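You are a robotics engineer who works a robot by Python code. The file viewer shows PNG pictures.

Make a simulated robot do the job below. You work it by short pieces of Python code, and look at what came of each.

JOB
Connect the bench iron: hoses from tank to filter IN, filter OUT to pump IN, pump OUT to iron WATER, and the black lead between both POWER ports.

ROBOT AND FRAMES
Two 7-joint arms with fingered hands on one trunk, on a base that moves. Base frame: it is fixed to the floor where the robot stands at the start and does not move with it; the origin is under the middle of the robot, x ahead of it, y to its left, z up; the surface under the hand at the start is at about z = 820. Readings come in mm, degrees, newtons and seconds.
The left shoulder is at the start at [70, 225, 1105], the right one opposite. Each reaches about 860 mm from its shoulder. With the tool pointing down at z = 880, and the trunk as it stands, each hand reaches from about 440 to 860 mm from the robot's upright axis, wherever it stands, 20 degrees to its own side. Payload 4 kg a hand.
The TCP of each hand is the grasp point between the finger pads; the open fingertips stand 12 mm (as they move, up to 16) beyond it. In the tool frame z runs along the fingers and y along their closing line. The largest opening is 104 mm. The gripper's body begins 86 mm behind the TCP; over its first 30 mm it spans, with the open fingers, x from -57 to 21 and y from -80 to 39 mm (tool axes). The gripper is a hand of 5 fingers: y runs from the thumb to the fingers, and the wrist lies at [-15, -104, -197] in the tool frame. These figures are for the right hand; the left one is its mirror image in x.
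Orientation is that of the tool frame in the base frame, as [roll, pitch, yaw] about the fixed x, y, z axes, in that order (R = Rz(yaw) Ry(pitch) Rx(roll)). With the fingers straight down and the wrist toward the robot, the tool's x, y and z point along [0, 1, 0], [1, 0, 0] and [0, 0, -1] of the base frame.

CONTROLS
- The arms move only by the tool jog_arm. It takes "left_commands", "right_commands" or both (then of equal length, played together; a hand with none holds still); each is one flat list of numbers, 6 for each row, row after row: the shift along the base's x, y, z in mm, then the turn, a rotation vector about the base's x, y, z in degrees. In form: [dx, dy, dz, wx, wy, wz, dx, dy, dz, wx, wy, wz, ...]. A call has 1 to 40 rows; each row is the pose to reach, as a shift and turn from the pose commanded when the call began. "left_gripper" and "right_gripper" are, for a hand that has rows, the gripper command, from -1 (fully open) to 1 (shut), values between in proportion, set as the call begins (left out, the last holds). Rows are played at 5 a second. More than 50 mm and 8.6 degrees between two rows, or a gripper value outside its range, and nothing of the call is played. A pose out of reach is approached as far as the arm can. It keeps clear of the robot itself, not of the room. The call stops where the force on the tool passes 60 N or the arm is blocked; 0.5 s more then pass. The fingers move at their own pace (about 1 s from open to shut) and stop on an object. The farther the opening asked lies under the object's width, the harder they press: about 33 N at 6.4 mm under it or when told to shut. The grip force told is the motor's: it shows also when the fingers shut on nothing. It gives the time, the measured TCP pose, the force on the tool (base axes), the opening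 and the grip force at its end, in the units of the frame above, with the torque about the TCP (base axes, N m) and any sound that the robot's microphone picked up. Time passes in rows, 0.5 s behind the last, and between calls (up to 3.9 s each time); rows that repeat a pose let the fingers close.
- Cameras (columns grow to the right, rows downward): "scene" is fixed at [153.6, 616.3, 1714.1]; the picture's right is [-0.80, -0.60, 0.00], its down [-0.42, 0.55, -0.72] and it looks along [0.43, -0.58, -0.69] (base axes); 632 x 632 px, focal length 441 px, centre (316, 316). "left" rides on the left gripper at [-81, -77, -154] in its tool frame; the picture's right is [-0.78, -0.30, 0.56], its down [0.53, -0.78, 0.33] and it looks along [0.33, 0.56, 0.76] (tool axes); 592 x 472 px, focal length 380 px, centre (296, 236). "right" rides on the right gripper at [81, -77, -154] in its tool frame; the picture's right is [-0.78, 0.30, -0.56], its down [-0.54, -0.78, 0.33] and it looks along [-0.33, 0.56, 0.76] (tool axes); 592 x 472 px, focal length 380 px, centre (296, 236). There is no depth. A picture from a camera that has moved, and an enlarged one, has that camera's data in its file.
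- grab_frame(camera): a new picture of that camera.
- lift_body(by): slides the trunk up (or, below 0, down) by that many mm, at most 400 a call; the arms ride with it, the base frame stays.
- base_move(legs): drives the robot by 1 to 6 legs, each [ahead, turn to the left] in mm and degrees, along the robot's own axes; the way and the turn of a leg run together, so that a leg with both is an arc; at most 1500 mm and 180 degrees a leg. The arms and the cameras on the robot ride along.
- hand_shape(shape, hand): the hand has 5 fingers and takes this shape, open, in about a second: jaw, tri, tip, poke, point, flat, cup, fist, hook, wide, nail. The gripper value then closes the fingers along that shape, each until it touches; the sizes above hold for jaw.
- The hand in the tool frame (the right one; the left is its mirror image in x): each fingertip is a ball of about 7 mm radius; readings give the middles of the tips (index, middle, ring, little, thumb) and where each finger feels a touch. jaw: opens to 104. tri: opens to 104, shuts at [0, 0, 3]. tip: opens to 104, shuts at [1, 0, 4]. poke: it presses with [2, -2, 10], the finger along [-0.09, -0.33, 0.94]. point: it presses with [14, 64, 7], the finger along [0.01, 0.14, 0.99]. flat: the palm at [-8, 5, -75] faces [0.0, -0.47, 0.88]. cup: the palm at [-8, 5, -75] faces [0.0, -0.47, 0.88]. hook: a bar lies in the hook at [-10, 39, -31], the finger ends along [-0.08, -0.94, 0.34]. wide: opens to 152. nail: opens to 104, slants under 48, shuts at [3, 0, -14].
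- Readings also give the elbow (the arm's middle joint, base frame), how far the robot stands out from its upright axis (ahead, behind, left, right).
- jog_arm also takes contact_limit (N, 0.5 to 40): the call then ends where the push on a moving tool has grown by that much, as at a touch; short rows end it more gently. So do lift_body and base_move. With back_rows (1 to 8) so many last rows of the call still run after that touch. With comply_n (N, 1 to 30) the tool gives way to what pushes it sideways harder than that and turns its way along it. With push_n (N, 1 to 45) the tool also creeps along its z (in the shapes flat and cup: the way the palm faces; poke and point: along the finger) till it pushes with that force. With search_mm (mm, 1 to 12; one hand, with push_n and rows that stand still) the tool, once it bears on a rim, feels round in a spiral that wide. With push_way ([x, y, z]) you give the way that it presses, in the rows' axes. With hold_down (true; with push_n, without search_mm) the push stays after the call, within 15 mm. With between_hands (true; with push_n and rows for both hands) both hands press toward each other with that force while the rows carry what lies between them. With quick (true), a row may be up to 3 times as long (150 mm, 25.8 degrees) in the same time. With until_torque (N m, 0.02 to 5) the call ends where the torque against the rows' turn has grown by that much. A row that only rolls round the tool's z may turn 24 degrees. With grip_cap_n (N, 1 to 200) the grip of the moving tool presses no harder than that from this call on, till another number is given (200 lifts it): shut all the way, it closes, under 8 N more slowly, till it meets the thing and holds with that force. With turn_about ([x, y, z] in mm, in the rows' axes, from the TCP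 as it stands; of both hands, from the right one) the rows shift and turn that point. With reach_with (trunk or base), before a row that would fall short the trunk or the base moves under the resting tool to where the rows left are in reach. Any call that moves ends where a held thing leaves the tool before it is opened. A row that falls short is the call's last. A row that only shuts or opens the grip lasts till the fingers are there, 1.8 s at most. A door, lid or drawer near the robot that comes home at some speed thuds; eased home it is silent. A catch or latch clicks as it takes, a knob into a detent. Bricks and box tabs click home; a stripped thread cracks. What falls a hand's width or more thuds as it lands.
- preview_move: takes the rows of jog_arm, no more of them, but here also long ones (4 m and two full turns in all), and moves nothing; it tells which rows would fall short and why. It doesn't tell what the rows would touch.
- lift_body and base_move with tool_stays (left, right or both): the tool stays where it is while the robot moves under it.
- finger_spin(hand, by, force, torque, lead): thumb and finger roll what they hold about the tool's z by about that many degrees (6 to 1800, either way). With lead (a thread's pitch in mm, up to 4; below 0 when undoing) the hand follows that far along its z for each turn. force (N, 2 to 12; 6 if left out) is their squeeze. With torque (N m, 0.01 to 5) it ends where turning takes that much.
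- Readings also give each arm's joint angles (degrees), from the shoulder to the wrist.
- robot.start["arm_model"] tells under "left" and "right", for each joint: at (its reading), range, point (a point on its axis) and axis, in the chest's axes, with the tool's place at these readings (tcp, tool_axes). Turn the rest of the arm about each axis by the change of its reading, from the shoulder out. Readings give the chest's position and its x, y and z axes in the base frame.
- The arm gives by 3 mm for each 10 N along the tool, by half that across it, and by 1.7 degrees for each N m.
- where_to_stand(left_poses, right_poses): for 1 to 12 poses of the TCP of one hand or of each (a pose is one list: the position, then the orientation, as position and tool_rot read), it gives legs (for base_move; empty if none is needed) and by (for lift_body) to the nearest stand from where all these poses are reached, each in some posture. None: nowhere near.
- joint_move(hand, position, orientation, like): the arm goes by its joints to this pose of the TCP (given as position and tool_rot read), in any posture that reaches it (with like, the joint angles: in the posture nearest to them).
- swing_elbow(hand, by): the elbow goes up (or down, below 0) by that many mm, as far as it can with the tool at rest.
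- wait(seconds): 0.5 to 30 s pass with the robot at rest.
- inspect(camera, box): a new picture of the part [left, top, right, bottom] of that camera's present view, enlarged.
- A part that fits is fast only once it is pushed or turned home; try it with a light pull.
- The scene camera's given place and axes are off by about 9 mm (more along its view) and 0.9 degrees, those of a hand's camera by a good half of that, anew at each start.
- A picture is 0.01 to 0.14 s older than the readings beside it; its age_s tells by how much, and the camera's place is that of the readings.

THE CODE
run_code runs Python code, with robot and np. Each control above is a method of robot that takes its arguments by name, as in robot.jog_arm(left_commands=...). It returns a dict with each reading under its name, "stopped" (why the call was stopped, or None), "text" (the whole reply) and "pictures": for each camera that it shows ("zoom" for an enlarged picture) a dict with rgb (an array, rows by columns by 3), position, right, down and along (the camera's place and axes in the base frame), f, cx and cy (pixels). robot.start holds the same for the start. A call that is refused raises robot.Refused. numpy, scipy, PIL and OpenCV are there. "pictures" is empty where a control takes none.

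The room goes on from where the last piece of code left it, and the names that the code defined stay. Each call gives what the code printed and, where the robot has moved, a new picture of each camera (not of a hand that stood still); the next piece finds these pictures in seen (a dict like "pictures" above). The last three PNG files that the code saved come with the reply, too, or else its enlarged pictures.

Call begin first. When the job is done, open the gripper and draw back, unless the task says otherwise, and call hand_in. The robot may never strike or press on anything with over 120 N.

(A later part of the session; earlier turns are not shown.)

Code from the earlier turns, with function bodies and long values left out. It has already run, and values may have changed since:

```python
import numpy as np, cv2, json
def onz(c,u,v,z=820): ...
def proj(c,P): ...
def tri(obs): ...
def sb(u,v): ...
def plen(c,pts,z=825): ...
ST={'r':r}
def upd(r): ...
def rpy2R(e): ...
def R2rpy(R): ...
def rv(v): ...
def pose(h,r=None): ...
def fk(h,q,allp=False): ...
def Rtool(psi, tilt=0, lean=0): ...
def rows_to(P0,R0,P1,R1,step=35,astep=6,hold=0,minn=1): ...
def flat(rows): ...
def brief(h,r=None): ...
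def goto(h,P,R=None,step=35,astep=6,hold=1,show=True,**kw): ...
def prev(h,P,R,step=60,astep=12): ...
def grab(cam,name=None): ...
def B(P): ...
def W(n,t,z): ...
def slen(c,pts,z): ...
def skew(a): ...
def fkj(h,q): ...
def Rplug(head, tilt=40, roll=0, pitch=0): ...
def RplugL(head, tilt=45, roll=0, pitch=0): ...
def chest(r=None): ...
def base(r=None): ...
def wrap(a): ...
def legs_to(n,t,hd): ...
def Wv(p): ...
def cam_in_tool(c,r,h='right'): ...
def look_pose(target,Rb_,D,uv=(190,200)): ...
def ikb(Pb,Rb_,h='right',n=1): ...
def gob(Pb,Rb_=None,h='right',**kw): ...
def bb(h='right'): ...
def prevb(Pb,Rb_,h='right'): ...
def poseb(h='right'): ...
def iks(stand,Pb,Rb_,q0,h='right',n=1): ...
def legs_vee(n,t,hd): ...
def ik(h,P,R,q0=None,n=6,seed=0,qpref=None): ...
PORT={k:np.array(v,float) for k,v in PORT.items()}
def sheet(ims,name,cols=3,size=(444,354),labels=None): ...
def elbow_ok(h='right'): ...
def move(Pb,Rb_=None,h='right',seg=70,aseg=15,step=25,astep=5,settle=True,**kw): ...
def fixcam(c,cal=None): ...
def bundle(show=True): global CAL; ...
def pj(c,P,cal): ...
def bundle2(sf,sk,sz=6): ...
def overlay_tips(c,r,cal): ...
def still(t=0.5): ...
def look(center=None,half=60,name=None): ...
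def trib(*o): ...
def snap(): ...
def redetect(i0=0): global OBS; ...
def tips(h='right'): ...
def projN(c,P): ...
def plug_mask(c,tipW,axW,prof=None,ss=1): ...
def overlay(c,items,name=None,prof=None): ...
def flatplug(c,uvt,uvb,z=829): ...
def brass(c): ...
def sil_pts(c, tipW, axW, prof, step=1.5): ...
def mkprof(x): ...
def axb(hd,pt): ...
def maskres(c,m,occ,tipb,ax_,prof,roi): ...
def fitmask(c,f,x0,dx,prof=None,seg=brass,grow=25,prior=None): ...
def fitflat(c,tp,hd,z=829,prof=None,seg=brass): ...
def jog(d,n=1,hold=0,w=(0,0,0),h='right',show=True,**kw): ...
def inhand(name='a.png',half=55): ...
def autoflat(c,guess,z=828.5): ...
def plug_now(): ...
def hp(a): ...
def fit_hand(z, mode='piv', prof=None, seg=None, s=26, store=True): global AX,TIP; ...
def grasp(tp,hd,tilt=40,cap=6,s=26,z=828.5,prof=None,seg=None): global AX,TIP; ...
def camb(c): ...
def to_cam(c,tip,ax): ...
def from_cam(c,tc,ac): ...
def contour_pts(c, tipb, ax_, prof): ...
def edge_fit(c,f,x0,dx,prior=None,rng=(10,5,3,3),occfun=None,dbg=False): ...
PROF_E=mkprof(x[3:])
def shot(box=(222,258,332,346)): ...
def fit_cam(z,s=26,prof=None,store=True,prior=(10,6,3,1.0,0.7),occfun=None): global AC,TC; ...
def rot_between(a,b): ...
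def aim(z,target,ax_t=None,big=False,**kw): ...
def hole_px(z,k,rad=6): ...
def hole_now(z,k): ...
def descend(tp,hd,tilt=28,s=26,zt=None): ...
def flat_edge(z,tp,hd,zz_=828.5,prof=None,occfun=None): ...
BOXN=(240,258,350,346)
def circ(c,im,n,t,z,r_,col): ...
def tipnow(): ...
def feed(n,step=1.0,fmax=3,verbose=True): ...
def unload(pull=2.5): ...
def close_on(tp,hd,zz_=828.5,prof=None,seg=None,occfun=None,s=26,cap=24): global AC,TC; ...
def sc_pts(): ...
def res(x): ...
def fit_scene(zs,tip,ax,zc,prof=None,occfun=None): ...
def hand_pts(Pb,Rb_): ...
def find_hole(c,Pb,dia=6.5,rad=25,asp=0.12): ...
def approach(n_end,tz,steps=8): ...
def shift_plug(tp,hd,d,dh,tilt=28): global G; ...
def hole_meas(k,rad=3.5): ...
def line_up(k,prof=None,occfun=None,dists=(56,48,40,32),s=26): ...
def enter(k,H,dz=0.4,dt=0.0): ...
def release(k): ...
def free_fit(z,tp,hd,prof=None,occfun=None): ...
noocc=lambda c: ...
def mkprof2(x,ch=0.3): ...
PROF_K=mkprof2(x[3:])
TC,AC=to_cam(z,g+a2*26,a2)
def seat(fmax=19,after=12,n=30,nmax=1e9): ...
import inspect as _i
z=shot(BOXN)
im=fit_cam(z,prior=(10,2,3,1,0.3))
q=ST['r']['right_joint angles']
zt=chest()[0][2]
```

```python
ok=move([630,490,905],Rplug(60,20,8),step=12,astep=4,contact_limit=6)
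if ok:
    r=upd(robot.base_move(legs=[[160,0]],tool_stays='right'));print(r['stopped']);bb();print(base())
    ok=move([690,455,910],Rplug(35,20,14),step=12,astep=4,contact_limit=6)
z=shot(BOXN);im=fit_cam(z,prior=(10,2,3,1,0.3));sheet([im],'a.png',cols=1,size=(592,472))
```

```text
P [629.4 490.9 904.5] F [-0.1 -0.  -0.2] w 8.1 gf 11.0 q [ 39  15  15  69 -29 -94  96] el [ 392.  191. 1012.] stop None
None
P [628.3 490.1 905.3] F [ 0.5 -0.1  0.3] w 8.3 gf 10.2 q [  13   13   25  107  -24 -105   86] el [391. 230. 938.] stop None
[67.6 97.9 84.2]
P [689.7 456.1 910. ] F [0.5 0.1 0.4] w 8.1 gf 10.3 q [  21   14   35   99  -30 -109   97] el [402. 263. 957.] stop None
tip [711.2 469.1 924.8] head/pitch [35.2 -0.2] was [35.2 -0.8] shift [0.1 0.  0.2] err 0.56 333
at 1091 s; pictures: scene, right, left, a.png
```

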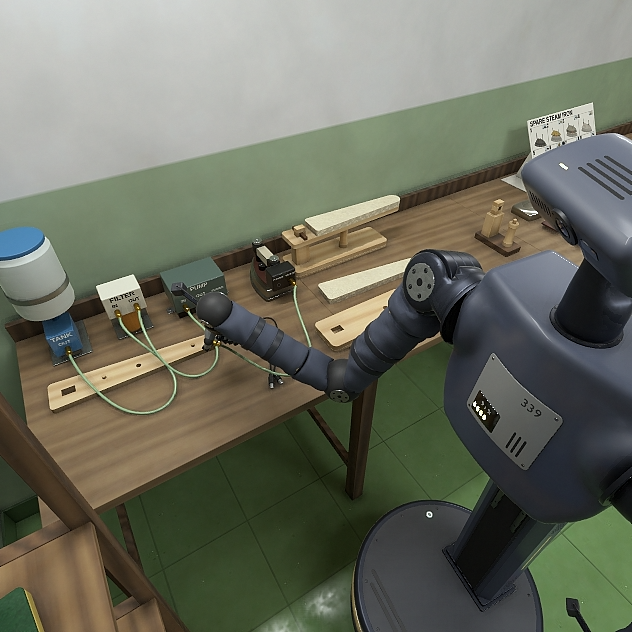

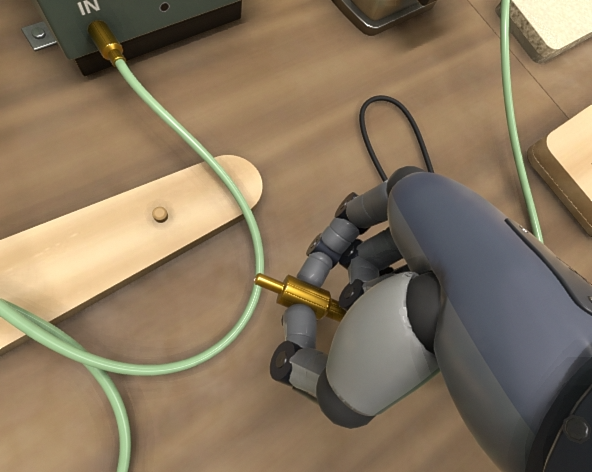

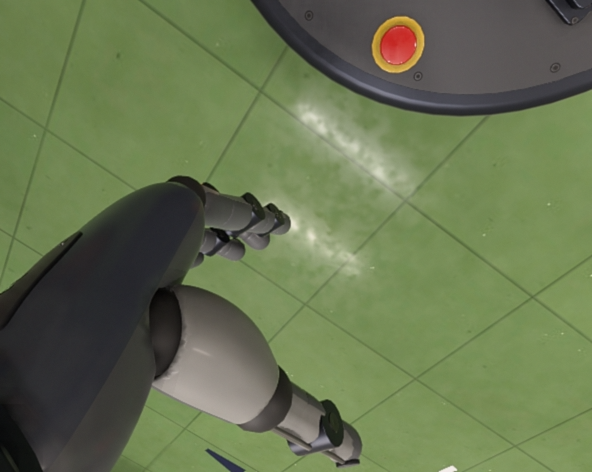

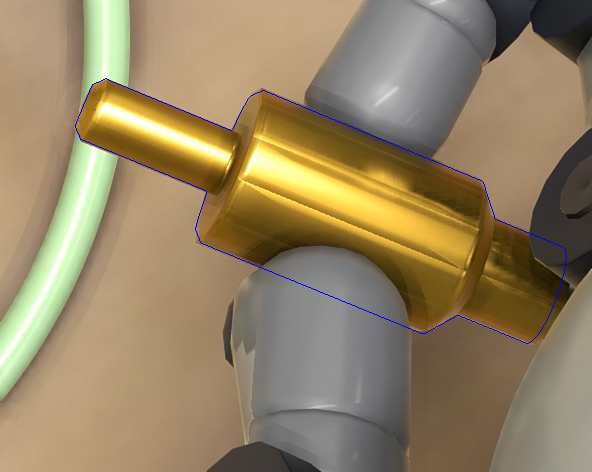

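```python
ok=move([755,425,908],Rplug(12,20,21),step=12,astep=4,contact_limit=6)
if ok:
    r=upd(robot.base_move(legs=[[90,0]],tool_stays='right'));print(r['stopped']);bb();print(base())
    ok=move([820,403,895],Rplug(0,20,25),step=12,astep=4,contact_limit=6)
z=shot(BOXN);im=fit_cam(z,prior=(10,2,3,1,0.3));sheet([im],'a.png',cols=1,size=(592,472))
print(ikb([895,405,852],Rplug(0,20,25)))
```

```text
P [755.6 423.7 909.2] F [ 0.1  0.  -0.6] w 8.1 gf 10.7 q [  28   19   45   87  -32 -108  111] el [434. 292. 980.] stop None
None
P [755.8 423.5 909.5] F [ 0.1  1.  -0.7] w 8.1 gf 10.6 q [  17   17   54  102  -27 -112  102] el [429. 325. 954.] stop None
[ 75.2 185.5  84.2]
P [818.9 402.3 894.5] F [-0.1 -0.1  0. ] w 8.1 gf 11.1 q [  24   22   62   88  -30 -104  109] el [459. 349. 977.] stop None
tip [844.5 399.1 909.9] head/pitch [0.6 0.2] was [0.4 0.2] shift [-0.1  0.   0.1] err 0.52 389
(np.float64(0.0), array([ 45.6,  29. ,  82.8,  60.8, -55.1, -78. , 100.3]), 37, array([ 503.1,  415.8, 1051.4]))
at 1101 s; pictures: scene, right, left, a.png
```

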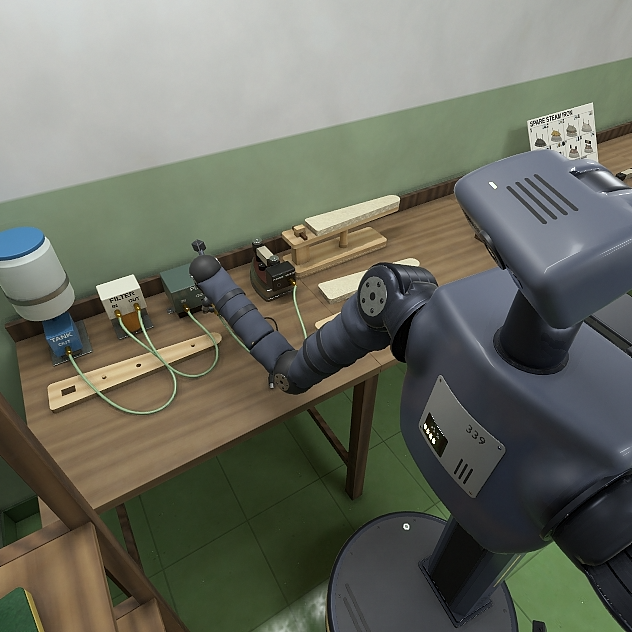

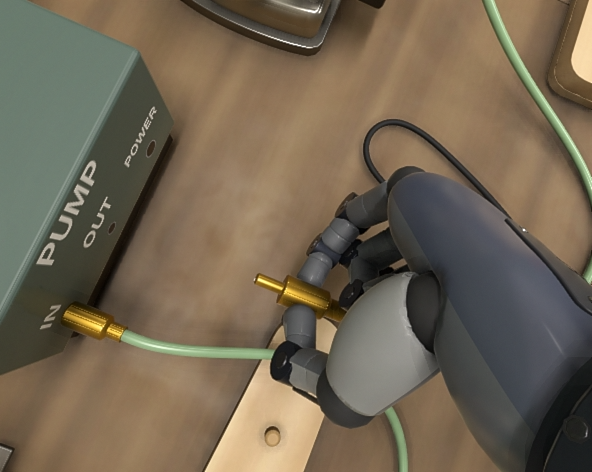

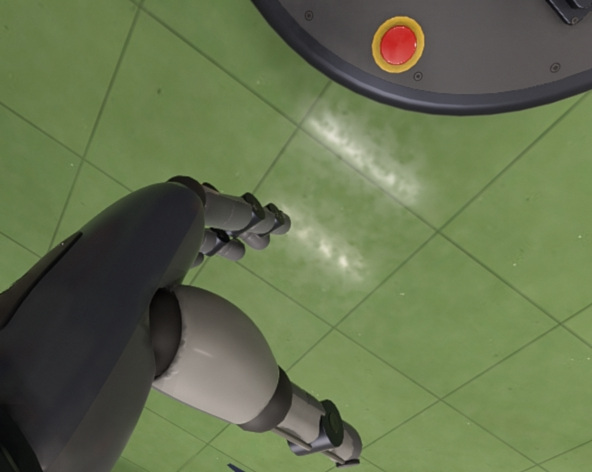

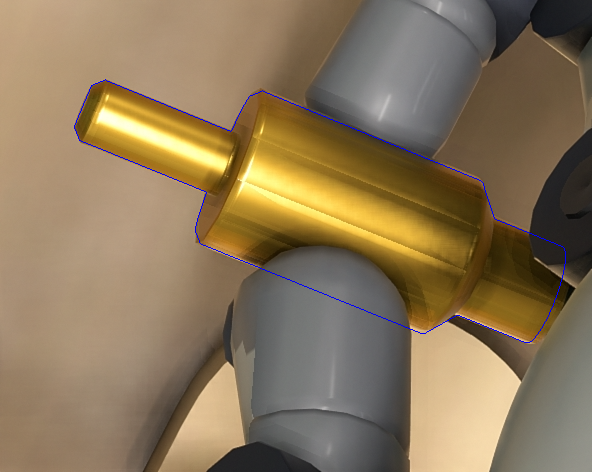

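```python
H=line_up('pout');print(H, PORT['pout']);bb()
```

```text
P [849.8 408.8 851.3] F [ 0.4 -0.1 -0.8] w 8.1 gf 10.7 q [ 25  25  64  74 -29 -95 113] el [480. 348. 987.] stop None
tip [875.1 405.7 866.1] head/pitch [0.3 0.1] was [0.1 0. ] shift [ 0.  -0.1 -0. ] err 0.53 391
P [850.4 409.5 851.5] F [-0.4 -0.4 -0.3] w 8.1 gf 11.1 q [ 25  26  63  74 -30 -95 113] el [479. 350. 986.] stop None
hole [930.2 404.3 866.4] tip [874.2 404.2 866.5] [-0.2 -0.6]
hole [930.2 404.5 866.4] tip [882.9 403.9 865.2] [-0.2 -0.6]
hole [929.6 404.  866.4] tip [889.6 404.3 866.7] [-0.2 -0.6]
hole [930.6 405.2 866.4] tip [898.5 405.4 866.6] [-0.3 -0.7]
[930.1 404.5 866.4] [930.8 405.3 866.4]
P [872.5 408.3 851.7] F [ 0.3  0.1 -0.2] w 8.1 gf 10.9 q [ 27  30  63  67 -30 -92 114] el [ 501.  349. 1003.] stop None
at 1110 s; pictures: scene, right, b.png
```

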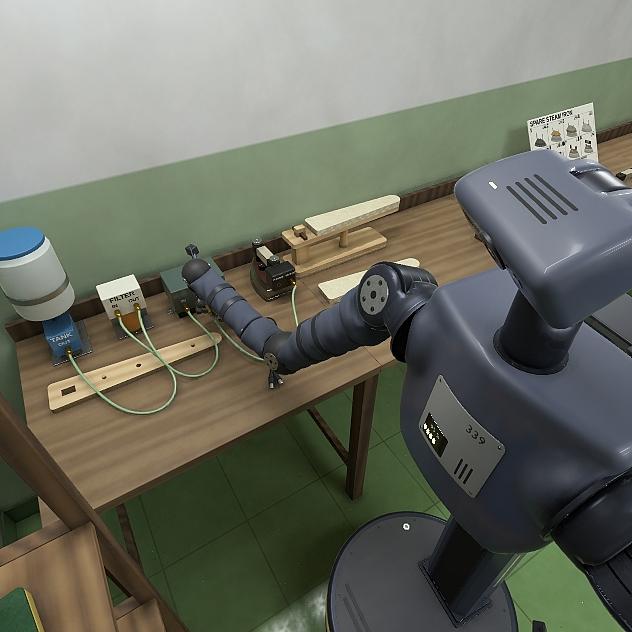

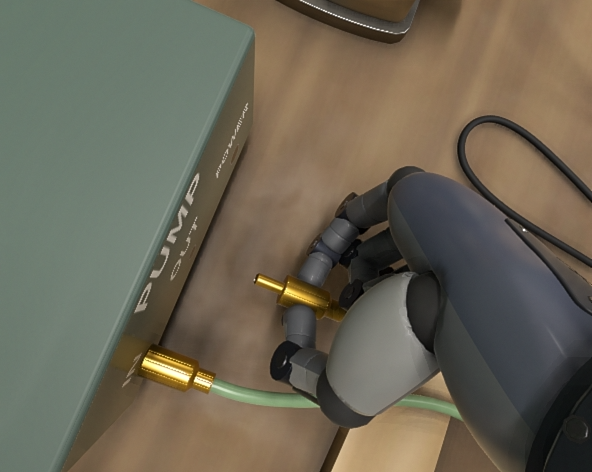

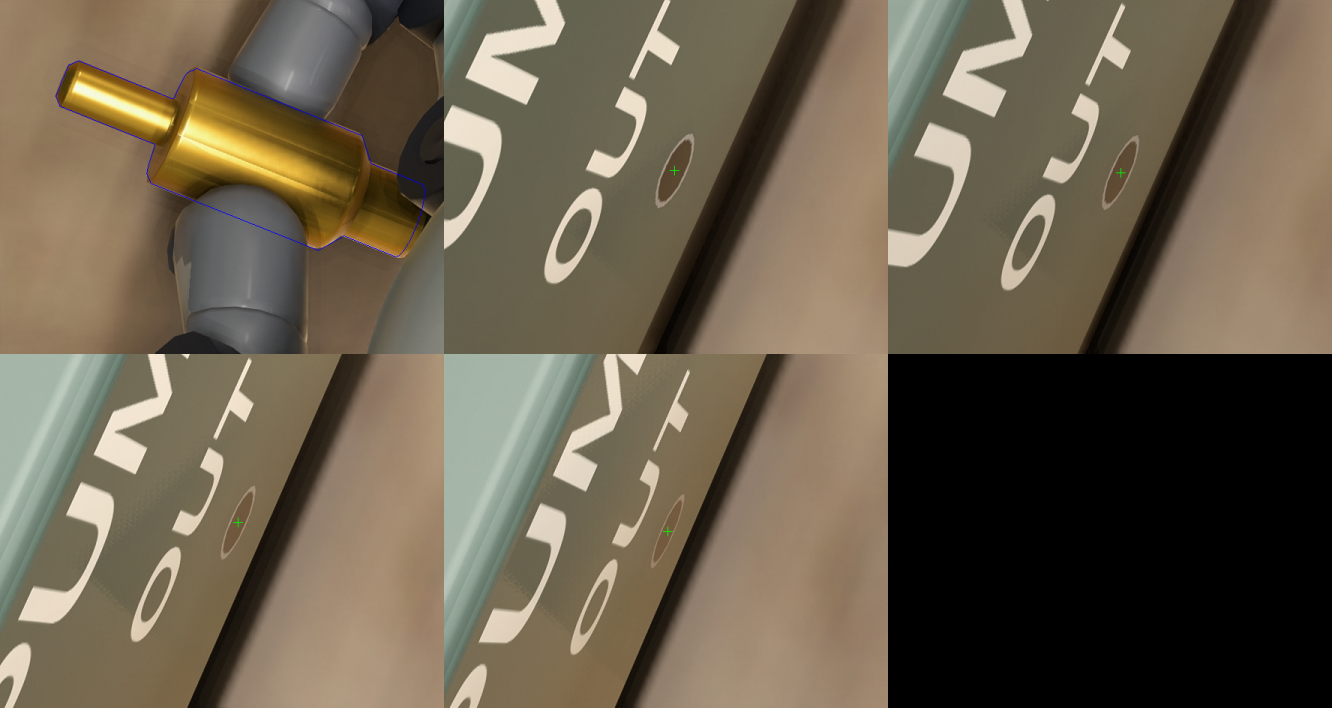

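```python
PROF_CUR=PROF_E
ok=enter('pout',H);print(ok);bb()
```

```text
t [405.4 406.4 406.2 405.9 405.8 405.3 404.9 406.4 405.8] z [866.6 866.1 865.2 866.3 866.1 865.  866.7 865.5 865.6] n 925.5025323588312
correct [-1.3  1. ]
0 [926.1 404.4 866.5] [ 0.2  0.2 -0.6] 8.1 10.6  
1 [926.7 404.5 867.4] [-0.1 -0.1 -0.5] 8.1 10.9  
2 [929.4 403.1 867.6] [ 0.3 -0.3 -0.3] 8.1 10.9  
3 [929.9 404.3 867.8] [ 0.   0.2 -0.2] 8.1 10.5  
4 [930.3 404.9 867. ] [ 0.3  0.2 -0.5] 8.1 11.2  
5 [931.7 402.9 866.7] [-0.2 -0.2 -0.2] 8.1 10.3  
6 [932.5 403.4 867.5] [-1.8  0.1 -0.5] 7.8 23.7  
7 [933.2 405.6 867.9] [-3.7 -0.3 -0.6] 8.0 23.8  
False
P [906.6 408.8 852.5] F [-3.7 -0.3 -0.6] w 8.0 gf 23.8 q [ 30  36  63  55 -30 -88 115] el [ 528.  348. 1029.] stop None
at 1124 s; pictures: scene, right, a.png
```

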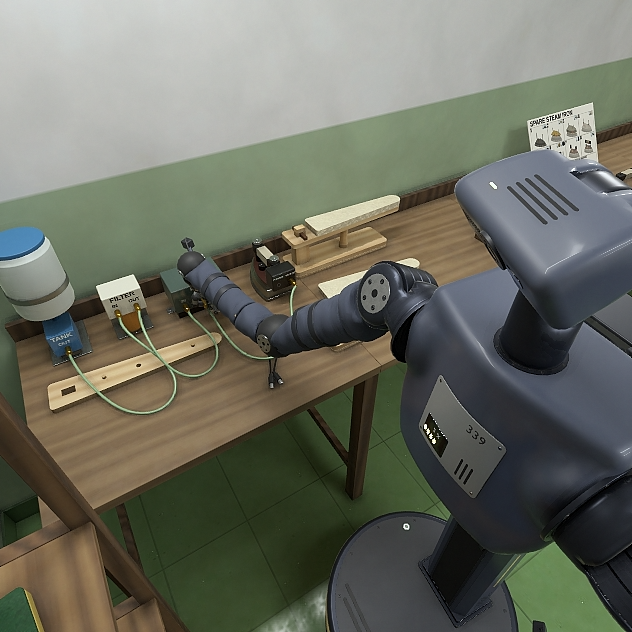

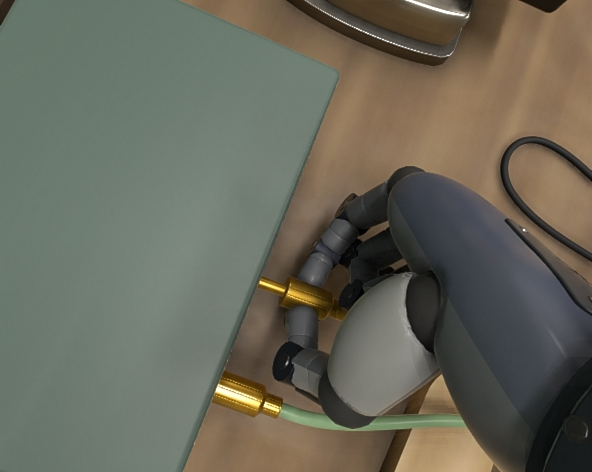

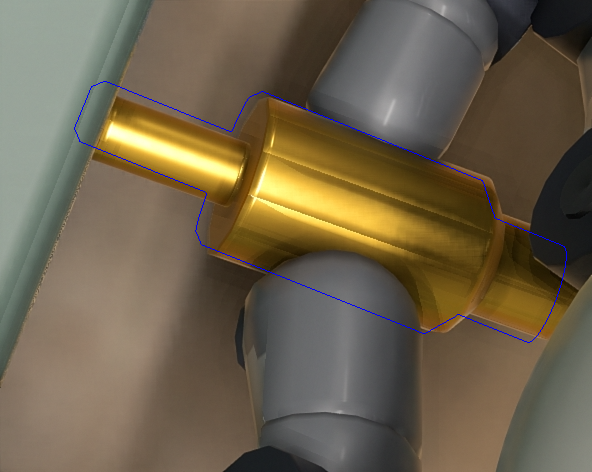

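```python
r=jog([-5,0,0],3,3)
z=shot(BOXN);im=fit_cam(z,prior=(10,2,3,1,0.3))
L=[]
for k in range(4):
    jog([0,0,0],1,1,show=False);L.append(tipnow()[1][0])
print(np.array(L))
sheet([im],'b.png',cols=1,size=(592,472))
```

```text
P [902.1 409.6 852.7] F [-0.1 -0.5 -0.5] w 8.0 gf 10.7 q [ 30  35  63  57 -30 -89 114] el [ 524.  351. 1024.] stop None
tip [927.8 403.7 868.6] head/pitch [-1.3 -0.1] was [-0.2 -0.7] shift [-0.   0.8 -0.1] err 0.54 361
[[927.8 403.7 868.8]
 [927.8 403.7 868.7]
 [927.8 403.7 868.7]
 [927.8 403.7 868.7]]
at 1128 s; pictures: scene, right, b.png
```

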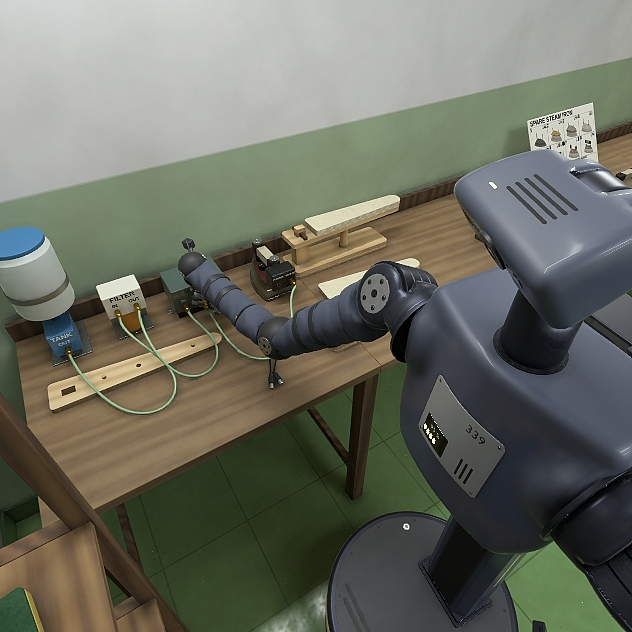

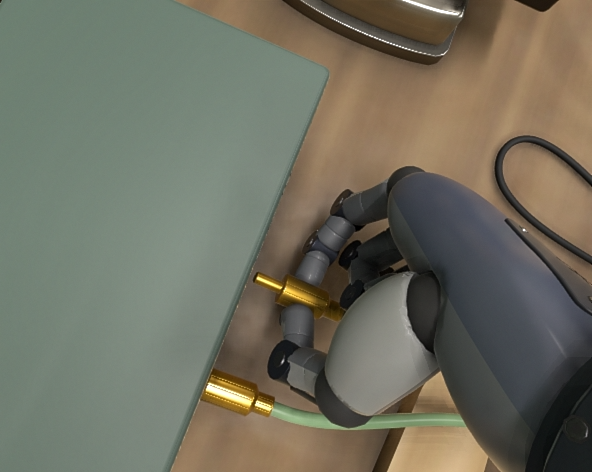

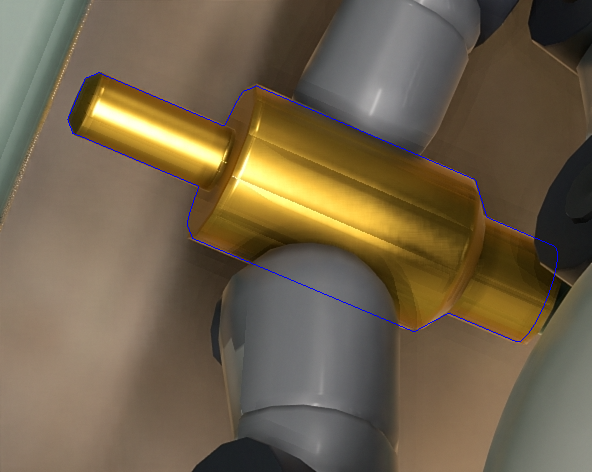

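```python
jog([0,0.7,-1.4],1,2)
z,t_,F=feed(10,fmax=3.2)
overlay(z,[from_cam(z,TC,AC)],'a.png',prof=PROF_CUR)
```

```text
P [903.1 409.  852. ] F [-0.  -0.5  0.2] w 8.0 gf 10.6 q [ 30  35  63  57 -30 -88 115] el [ 525.  351. 1022.] stop None
0 [929.4 403.5 866. ] [-0.1 -0.1 -0. ] 8.0 11.3  
1 [930.9 403.7 866.1] [-0.3  0.1 -0.6] 8.0 11.2  
2 [931.5 404.2 867.6] [-1.2 -0.  -0.3] 7.8 11.0  
3 [931.4 404.5 866.9] [-3.3  0.2 -0.5] 7.8 24.4
at 1133 s; pictures: scene, a.png
```

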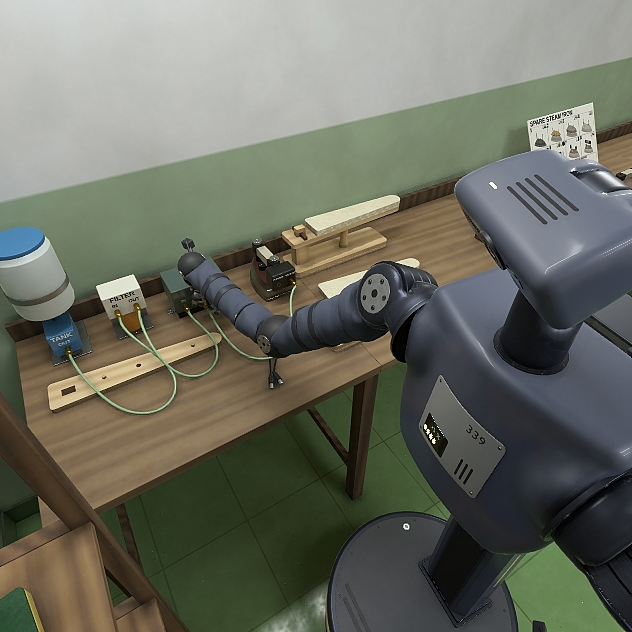

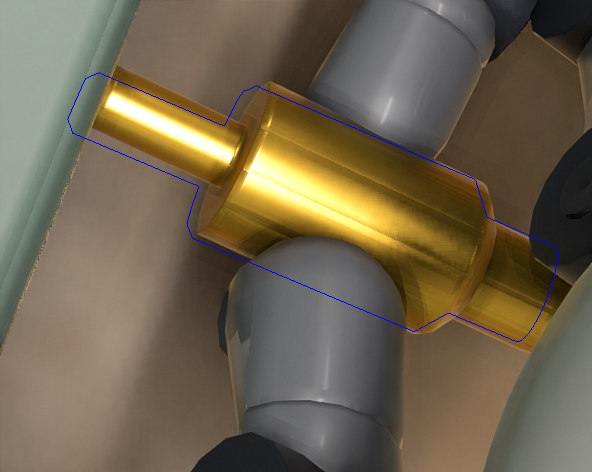

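```python
r=jog([-10,0,0],4,3)
print(PROF_E,PROF_K)
z=shot(BOXN);im=fit_cam(z,prior=(10,2,3,1,0.3))
print('cam',B(z['position']))
zi=look([915,456.5,866.4],45)
im2=overlay(zi,[(np.array([944.2,456.0,866.4]),np.array([1.,0,0]))],prof=PROF_E)
sheet([im,im2],'b.png',cols=2,size=(592,472))
```

```text
P [896.9 408.2 850.3] F [-0.3  0.   0.1] w 7.8 gf 10.8 q [ 29  34  63  59 -30 -89 114] el [ 522.  349. 1021.] stop None
[(0, np.float64(1.9695462365092586)), (0.9, np.float64(2.8695462365092586)), (np.float64(13.532366955078874), np.float64(2.8695462365092586)), (np.float64(13.532366955078874), np.float64(6.478761849441212)), (np.float64(14.332366955078875), np.float64(7.278761849441212)), (np.float64(35.657971222974695), np.float64(7.278761849441212)), (np.float64(37.657971222974695), np.float64(4.975644205084471)), (np.float64(37.657971222974695), np.float64(4.575644205084471)), (np.float64(44.815718848080934), np.float64(4.575644205084471))] [(0, np.float64(3.319960834201576)), (0.9, np.float64(4.219960834201576)), (np.float64(14.412649793828697), np.float64(4.219960834201576)), (np.float64(14.412649793828697), np.float64(7.1106602081857435)), (np.float64(14.712649793828698), np.float64(7.410660208185743)), (np.float64(35.481415249453164), np.float64(7.410660208185743)), (np.float64(37.481415249453164), np.float64(5.0647442571405605)), (np.float64(37.481415249453164), np.float64(4.66474425714056)), (np.float64(43.36488004217352), np.float64(4.66474425714056))]
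tip [923.3 402.4 866. ] head/pitch [-4.4 -0.9] was [-1.2 -0. ] shift [-0.1 -0.6 -0.2] err 0.44 403
cam [ 924.9  407.2 1049.1]
at 1135 s; pictures: scene, right, b.png
```

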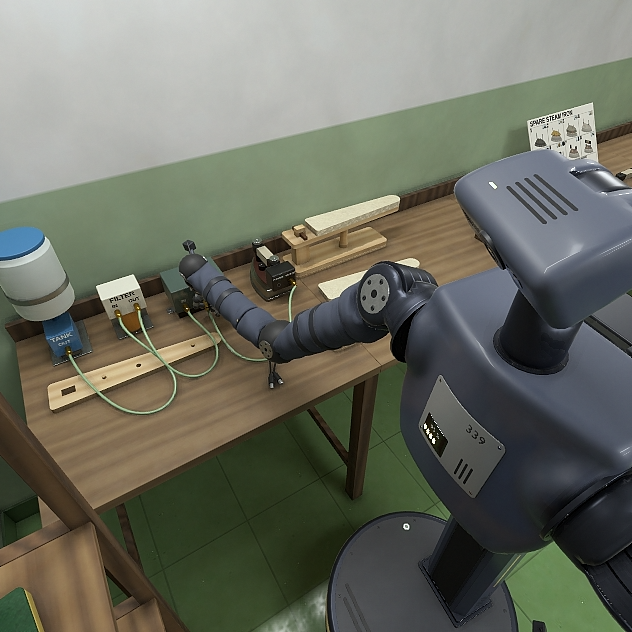

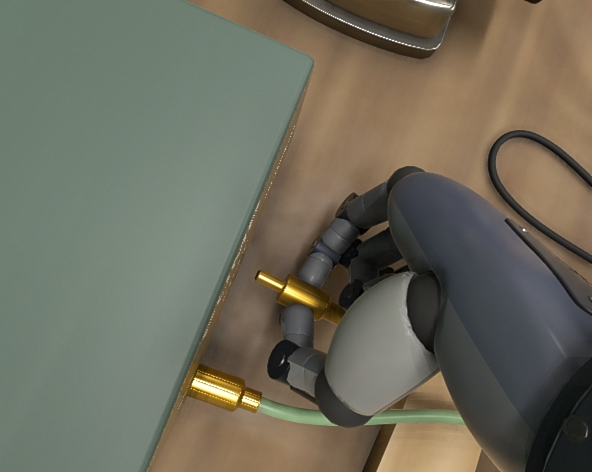

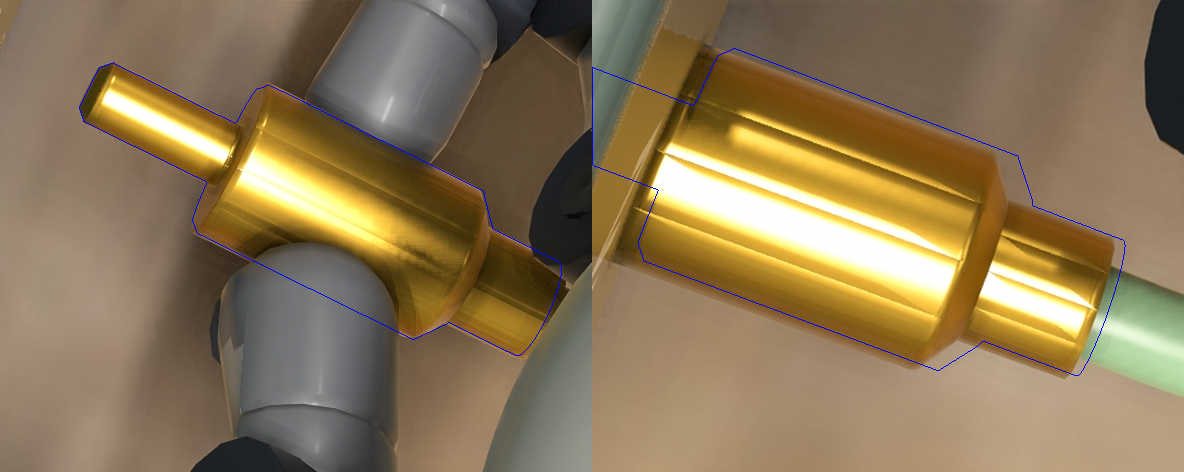

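```python
def occ_in(c):
    h,w=c['rgb'].shape[:2];yy,xx=np.mgrid[:h,:w]
    u0=proj(c,Wv([928,448,866.4]));u1=proj(c,Wv([928,464,866.4]))
    nrm=np.array([u1[1]-u0[1],-(u1[0]-u0[0])]);nrm=nrm/np.linalg.norm(nrm)
    s=(xx-u0[0])*nrm[0]+(yy-u0[1])*nrm[1]
    sg=np.sign(np.dot(np.array(proj(c,Wv([900,456,866.4])))-np.array(u0),nrm))
    return s*sg<0
def fit_in(zi):
    cam=B(np.array(zi['position']));t0=np.array([945.3,456.3,866.4]);v=t0-[25,0,0]-cam;v/=np.linalg.norm(v)
    f=lambda x:(t0+[x[0],x[1],0]+v*x[2],axb(x[3],0),PROF_E)
    x,e,n=edge_fit(zi,f,[0,0,0,0],[.12,.12,.6,.4],occfun=occ_in)
    print('IN tip',f(x)[0],x,round(e,2),n);return overlay(zi,[f(x)[:2]],prof=PROF_E)
ims=[fit_in(zi)]
z=shot(BOXN);aim(z,[895,404.5,866.4],[1,0,0])
z=shot(BOXN);ims.append(fit_cam(z,prior=(10,2,3,1,0.6)))
zi=look([915,456.5,866.4],45);ims.append(fit_in(zi))
obs=[]
for d in [[0,0,0],[-12,0,0],[-12,0,0],[0,-20,20],[0,0,25]]:
    if np.any(d): jog(d,5,3,show=False)
    zh=look(PORT['pout'],50);dd=find_hole(zh,PORT['pout'],7.2,rad=3.5)
    if dd is not None:
        obs.append((zh,dd[0]));print('cam',B(zh['position']),'hole on z',B(onz(zh,dd[0][0],dd[0][1],866.4)))
    zi=look([915,456.5,866.4],45);fit_in(zi)
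sheet(ims,'b.png',cols=3,size=(592,472))
```

```text
IN tip [945.4 455.6 869.8] [ 0.   0.2 -3.5 -0.2] 0.21 414
P [868.7 408.9 851.4] F [-0.1 -0.5 -0.5] w 8.2 gf 10.6 q [ 25  28  64  70 -28 -92 109] el [494. 345. 995.] stop None
tip [894.  403.9 866.8] head/pitch [1.9 2. ] was [-0.2  0.2] shift [ 0.9 -0.7 -0.7] err 1.99 237
IN tip [945.  455.9 869. ] [ 0.1  0.2 -2.7 -0. ] 0.27 422
cam [ 892.6  408.8 1048.4] hole on z [931.1 405.  866.4]
IN tip [944.9 455.8 869. ] [ 0.   0.2 -2.7 -0.1] 0.26 426
cam [ 880.7  409.6 1049.5] hole on z [931.  405.5 866.4]
IN tip [946.3 459.2 856.5] [-1.2  0.3 10.5 -0.7] 0.51 278
cam [ 867.4  410.  1049.9] hole on z [930.7 405.7 866.4]
IN tip [944.6 458.1 867.6] [-0.4  2.1 -1.2  3.4] 1.2 219
cam [ 867.8  389.9 1070.5] hole on z [931.  404.6 866.4]
IN tip [944. 455. 871.] [-0.1  0.1 -4.9 -0.1] 0.33 399
cam [ 867.1  388.3 1094.1] hole on z [931.  403.6 866.4]
IN tip [944.1 454.3 870.7] [-0.1 -0.7 -4.6  0.3] 0.41 364
at 1151 s; pictures: scene, right, b.png
```

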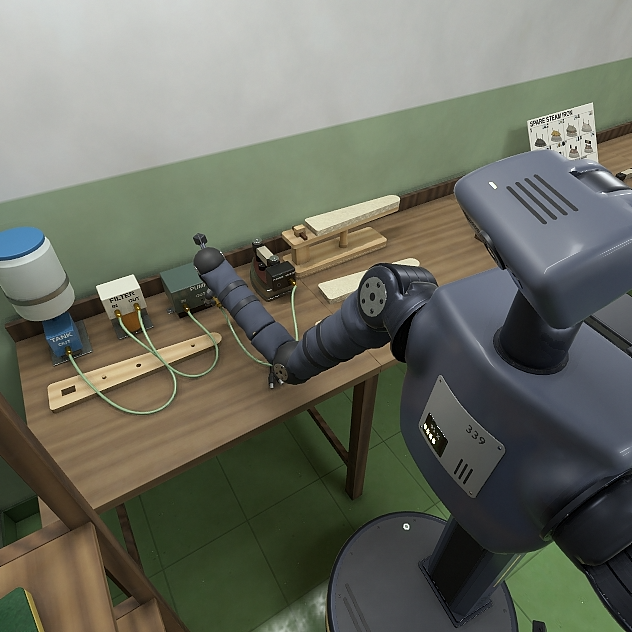

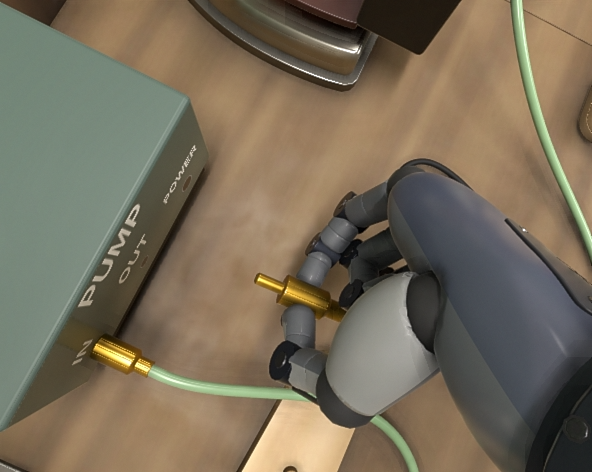

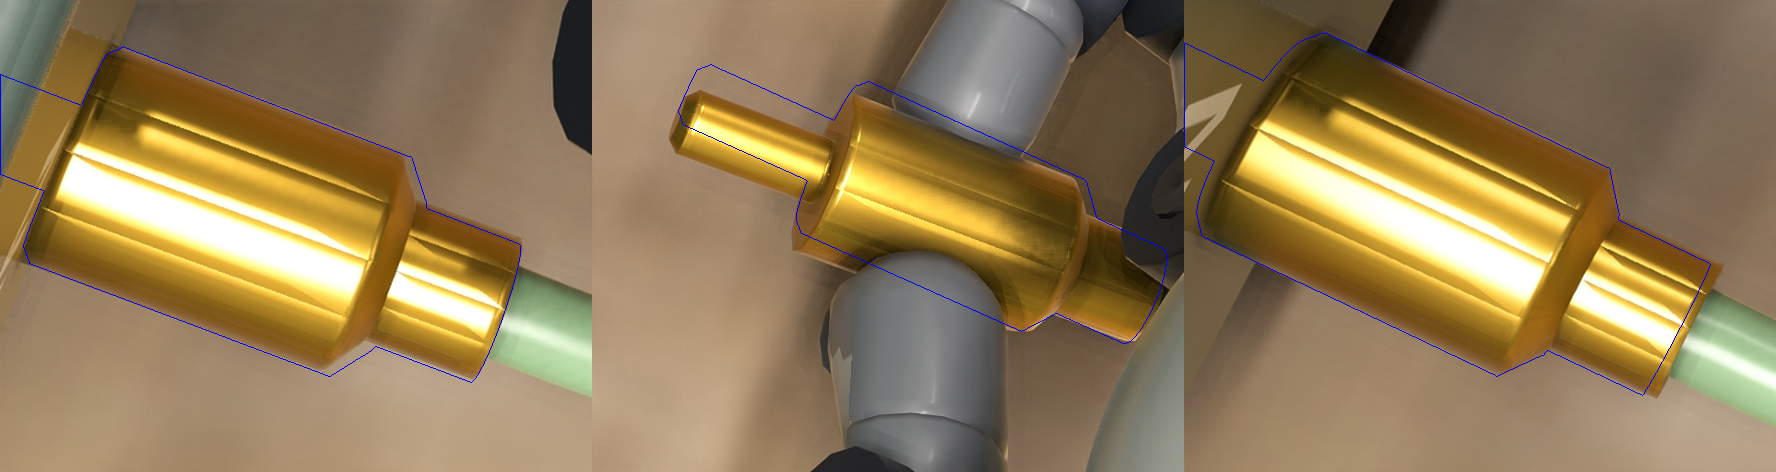

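```python
z=shot(BOXN)
TC0,AC0=TC.copy(),AC.copy()
TC=np.array([-19.4,20.0,181.3]);AC=np.array([-0.93,-0.36,-0.03]);AC/=np.linalg.norm(AC)
ims=[]
ims.append(fit_cam(z,prior=(10,2,3,1,0.3)));print(TC,AC)
ims.append(fit_cam(z,prior=(10,2,3,1,0.3)));print(TC,AC)
ims.append(fit_cam(z,prior=(10,2,3,1,10),store=False))
sheet(ims,'b.png',cols=3,size=(592,472));bb()
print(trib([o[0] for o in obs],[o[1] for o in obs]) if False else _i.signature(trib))
```

```text
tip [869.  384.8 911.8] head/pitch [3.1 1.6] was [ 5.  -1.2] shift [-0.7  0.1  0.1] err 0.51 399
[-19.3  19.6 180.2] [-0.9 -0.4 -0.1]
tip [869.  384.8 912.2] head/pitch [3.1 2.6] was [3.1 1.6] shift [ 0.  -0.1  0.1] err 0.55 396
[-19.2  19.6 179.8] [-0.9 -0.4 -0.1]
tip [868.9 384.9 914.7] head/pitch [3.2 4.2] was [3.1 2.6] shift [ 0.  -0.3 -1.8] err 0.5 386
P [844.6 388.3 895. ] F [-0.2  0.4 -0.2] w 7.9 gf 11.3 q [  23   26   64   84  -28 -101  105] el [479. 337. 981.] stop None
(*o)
at 1151 s; pictures: scene, b.png
```

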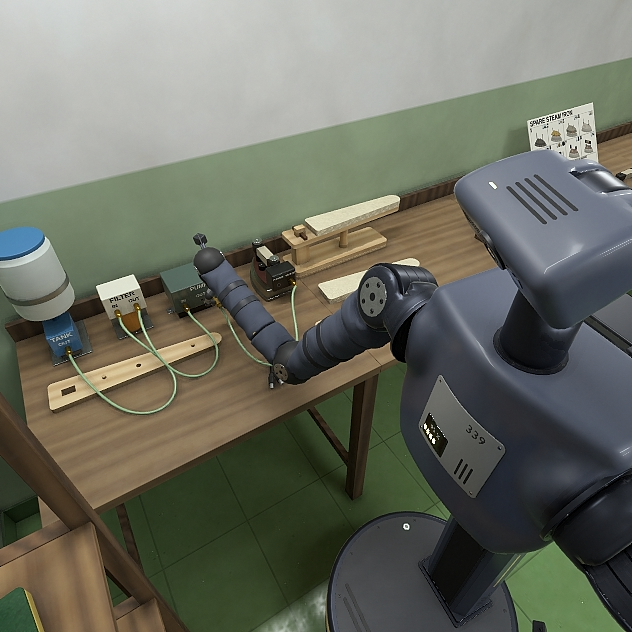

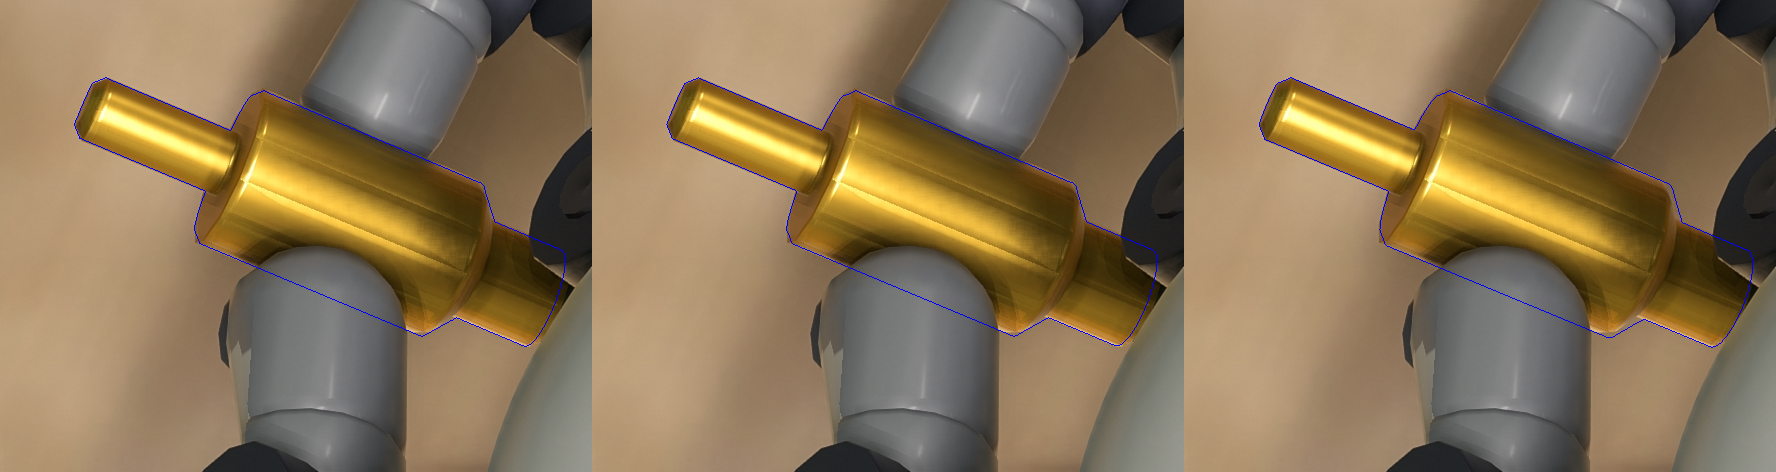

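```python
z=shot(BOXN);aim(z,[880,405,866.4],[1,0,0],big=True)
H=line_up('pout',dists=(46,39,32));print(H)
approach(H[0]-6,[H[1],H[2]-0.2])
z=shot(BOXN);ims=[fit_cam(z,prior=(10,2,3,1,0.3))];ims.append(fit_cam(z,prior=(10,2,3,1,10),store=False))
zi=look([915,456.5,866.4],45);ims.append(fit_in(zi));print(TC,AC)
sheet(ims,'b.png',cols=3,size=(592,472));bb()
```

```text
P [856.2 411.1 852.1] F [-0.  -0.1 -0.2] w 7.9 gf 10.8 q [ 26  28  64  71 -29 -95 111] el [487. 351. 994.] stop None
P [858.6 409.9 851. ] F [ 0.5  0.3 -0.5] w 7.9 gf 10.4 q [ 26  28  64  71 -29 -95 111] el [494. 349. 992.] stop None
tip [883.1 406.4 867.1] head/pitch [0.7 0.3] was [ 0.3 -0. ] shift [ 0.  -0.1 -0.1] err 0.94 409
P [859.6 409.1 850.4] F [-0.1 -0.5 -0.4] w 7.9 gf 11.0 q [ 27  28  64  69 -30 -95 112] el [493. 350. 996.] stop None
hole [931.2 404.5 866.4] tip [885.8 404.5 867.2] [-0.2 -0. ]
hole [931.  405.6 866.4] tip [892.8 405.5 866. ] [-0.1  0. ]
hole [930.8 405.2 866.4] tip [899.6 405.1 865.8] [ 0. -0.]
[931.  405.1 866.4]
t [405.1 404.9 405.7 405.1 404.8 403.9 404.7 404.  404.1] z [865.8 867.7 866.4 867.5 867.1 866.4 865.8 866.6 866. ] n 925.2095193530826
correct [ 0.5 -0.5]
tip [925.  404.2 866. ] head/pitch [0.  0.4] was [-0.2  0.1] shift [ 0.   0.1 -0.1] err 0.51 404
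tip [925.1 404.3 868.4] head/pitch [0.  1.7] was [0.  0.4] shift [-0.  -0.3 -1.8] err 0.5 392
IN tip [945.4 455.  870.3] [-0.2 -0.3 -4.  -0.4] 0.26 436
[-19.2  19.7 179.4] [-0.9 -0.4 -0.1]
P [900.1 408.8 848.6] F [ 0.2  0.3 -0.4] w 7.9 gf 11.0 q [ 30  36  63  56 -29 -90 113] el [ 528.  347. 1026.] stop None
at 1167 s; pictures: scene, right, b.png
```

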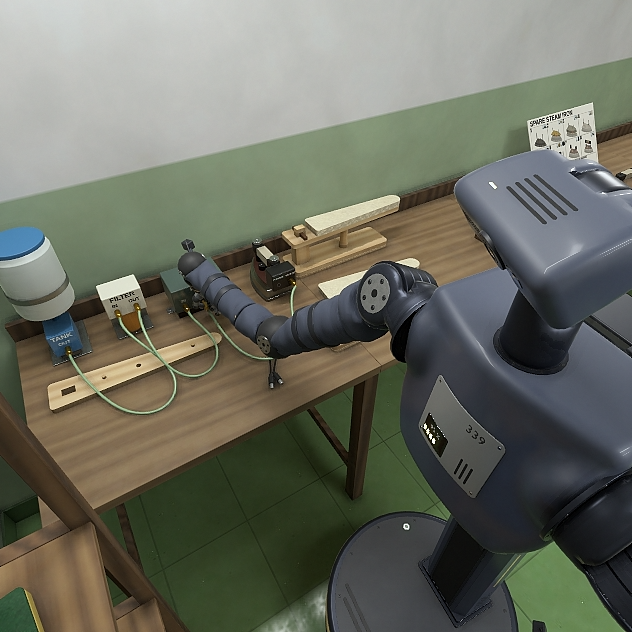

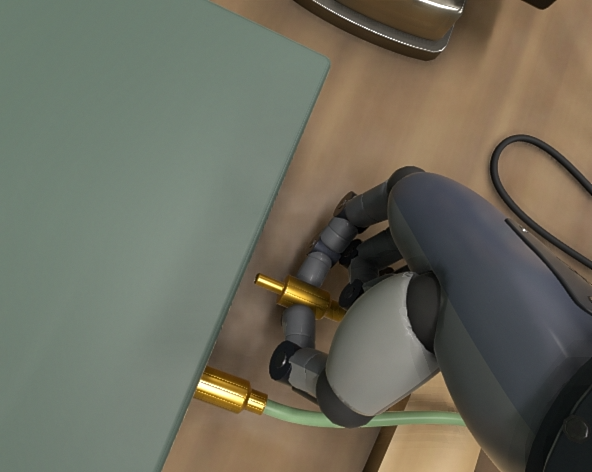

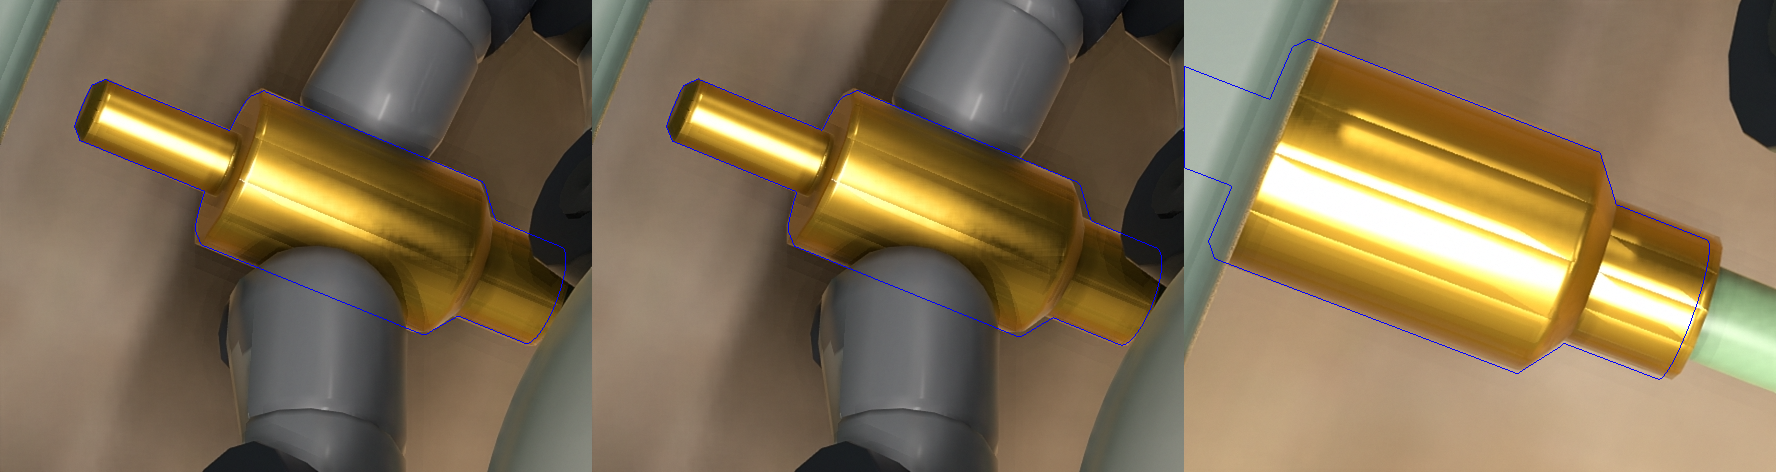

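```python
jog([0,0.4,0.5],1,2)
z,t_,F=feed(11,fmax=2.6)
overlay(z,[from_cam(z,TC,AC)],'a.png',prof=PROF_CUR)
```

```text
P [900.  409.4 851.6] F [-0.2  0.6  0.2] w 7.9 gf 10.5 q [ 30  36  63  56 -30 -90 114] el [ 529.  350. 1029.] stop None
0 [925.6 405.3 865.9] [-0.1 -0.3 -0.3] 7.9 10.6  
1 [926.9 406.  866.3] [-0.1  0.1 -0.1] 7.9 11.4  
2 [928.1 403.9 866. ] [ 0.1  0.  -0.3] 7.9 10.7  
3 [929.4 406.4 866. ] [ 0.  -0.1 -0.2] 7.9 11.2  
4 [929.6 406.4 865.8] [ 0.1  0.  -0. ] 7.9 11.0  
5 [931.9 405.3 865.3] [ 0.1 -0.1 -0.4] 7.5 11.3  
6 [932.2 405.8 866.2] [-0.4  0.1 -0.4] 7.5 10.5  
7 [933.4 404.8 866.3] [-0.7 -0.4  0.1] 7.4 10.4  
8 [933.3 404.8 866.2] [ 0.1 -0.2  0. ] 7.4 10.9  
9 [935.1 405.1 867.9] [-1.4 -0.   0. ] 7.4 10.8  
10 [935.  404.  865.7] [-2.3 -0.  -0.6] 7.3 14.0
at 1178 s; pictures: scene, right, a.png
```

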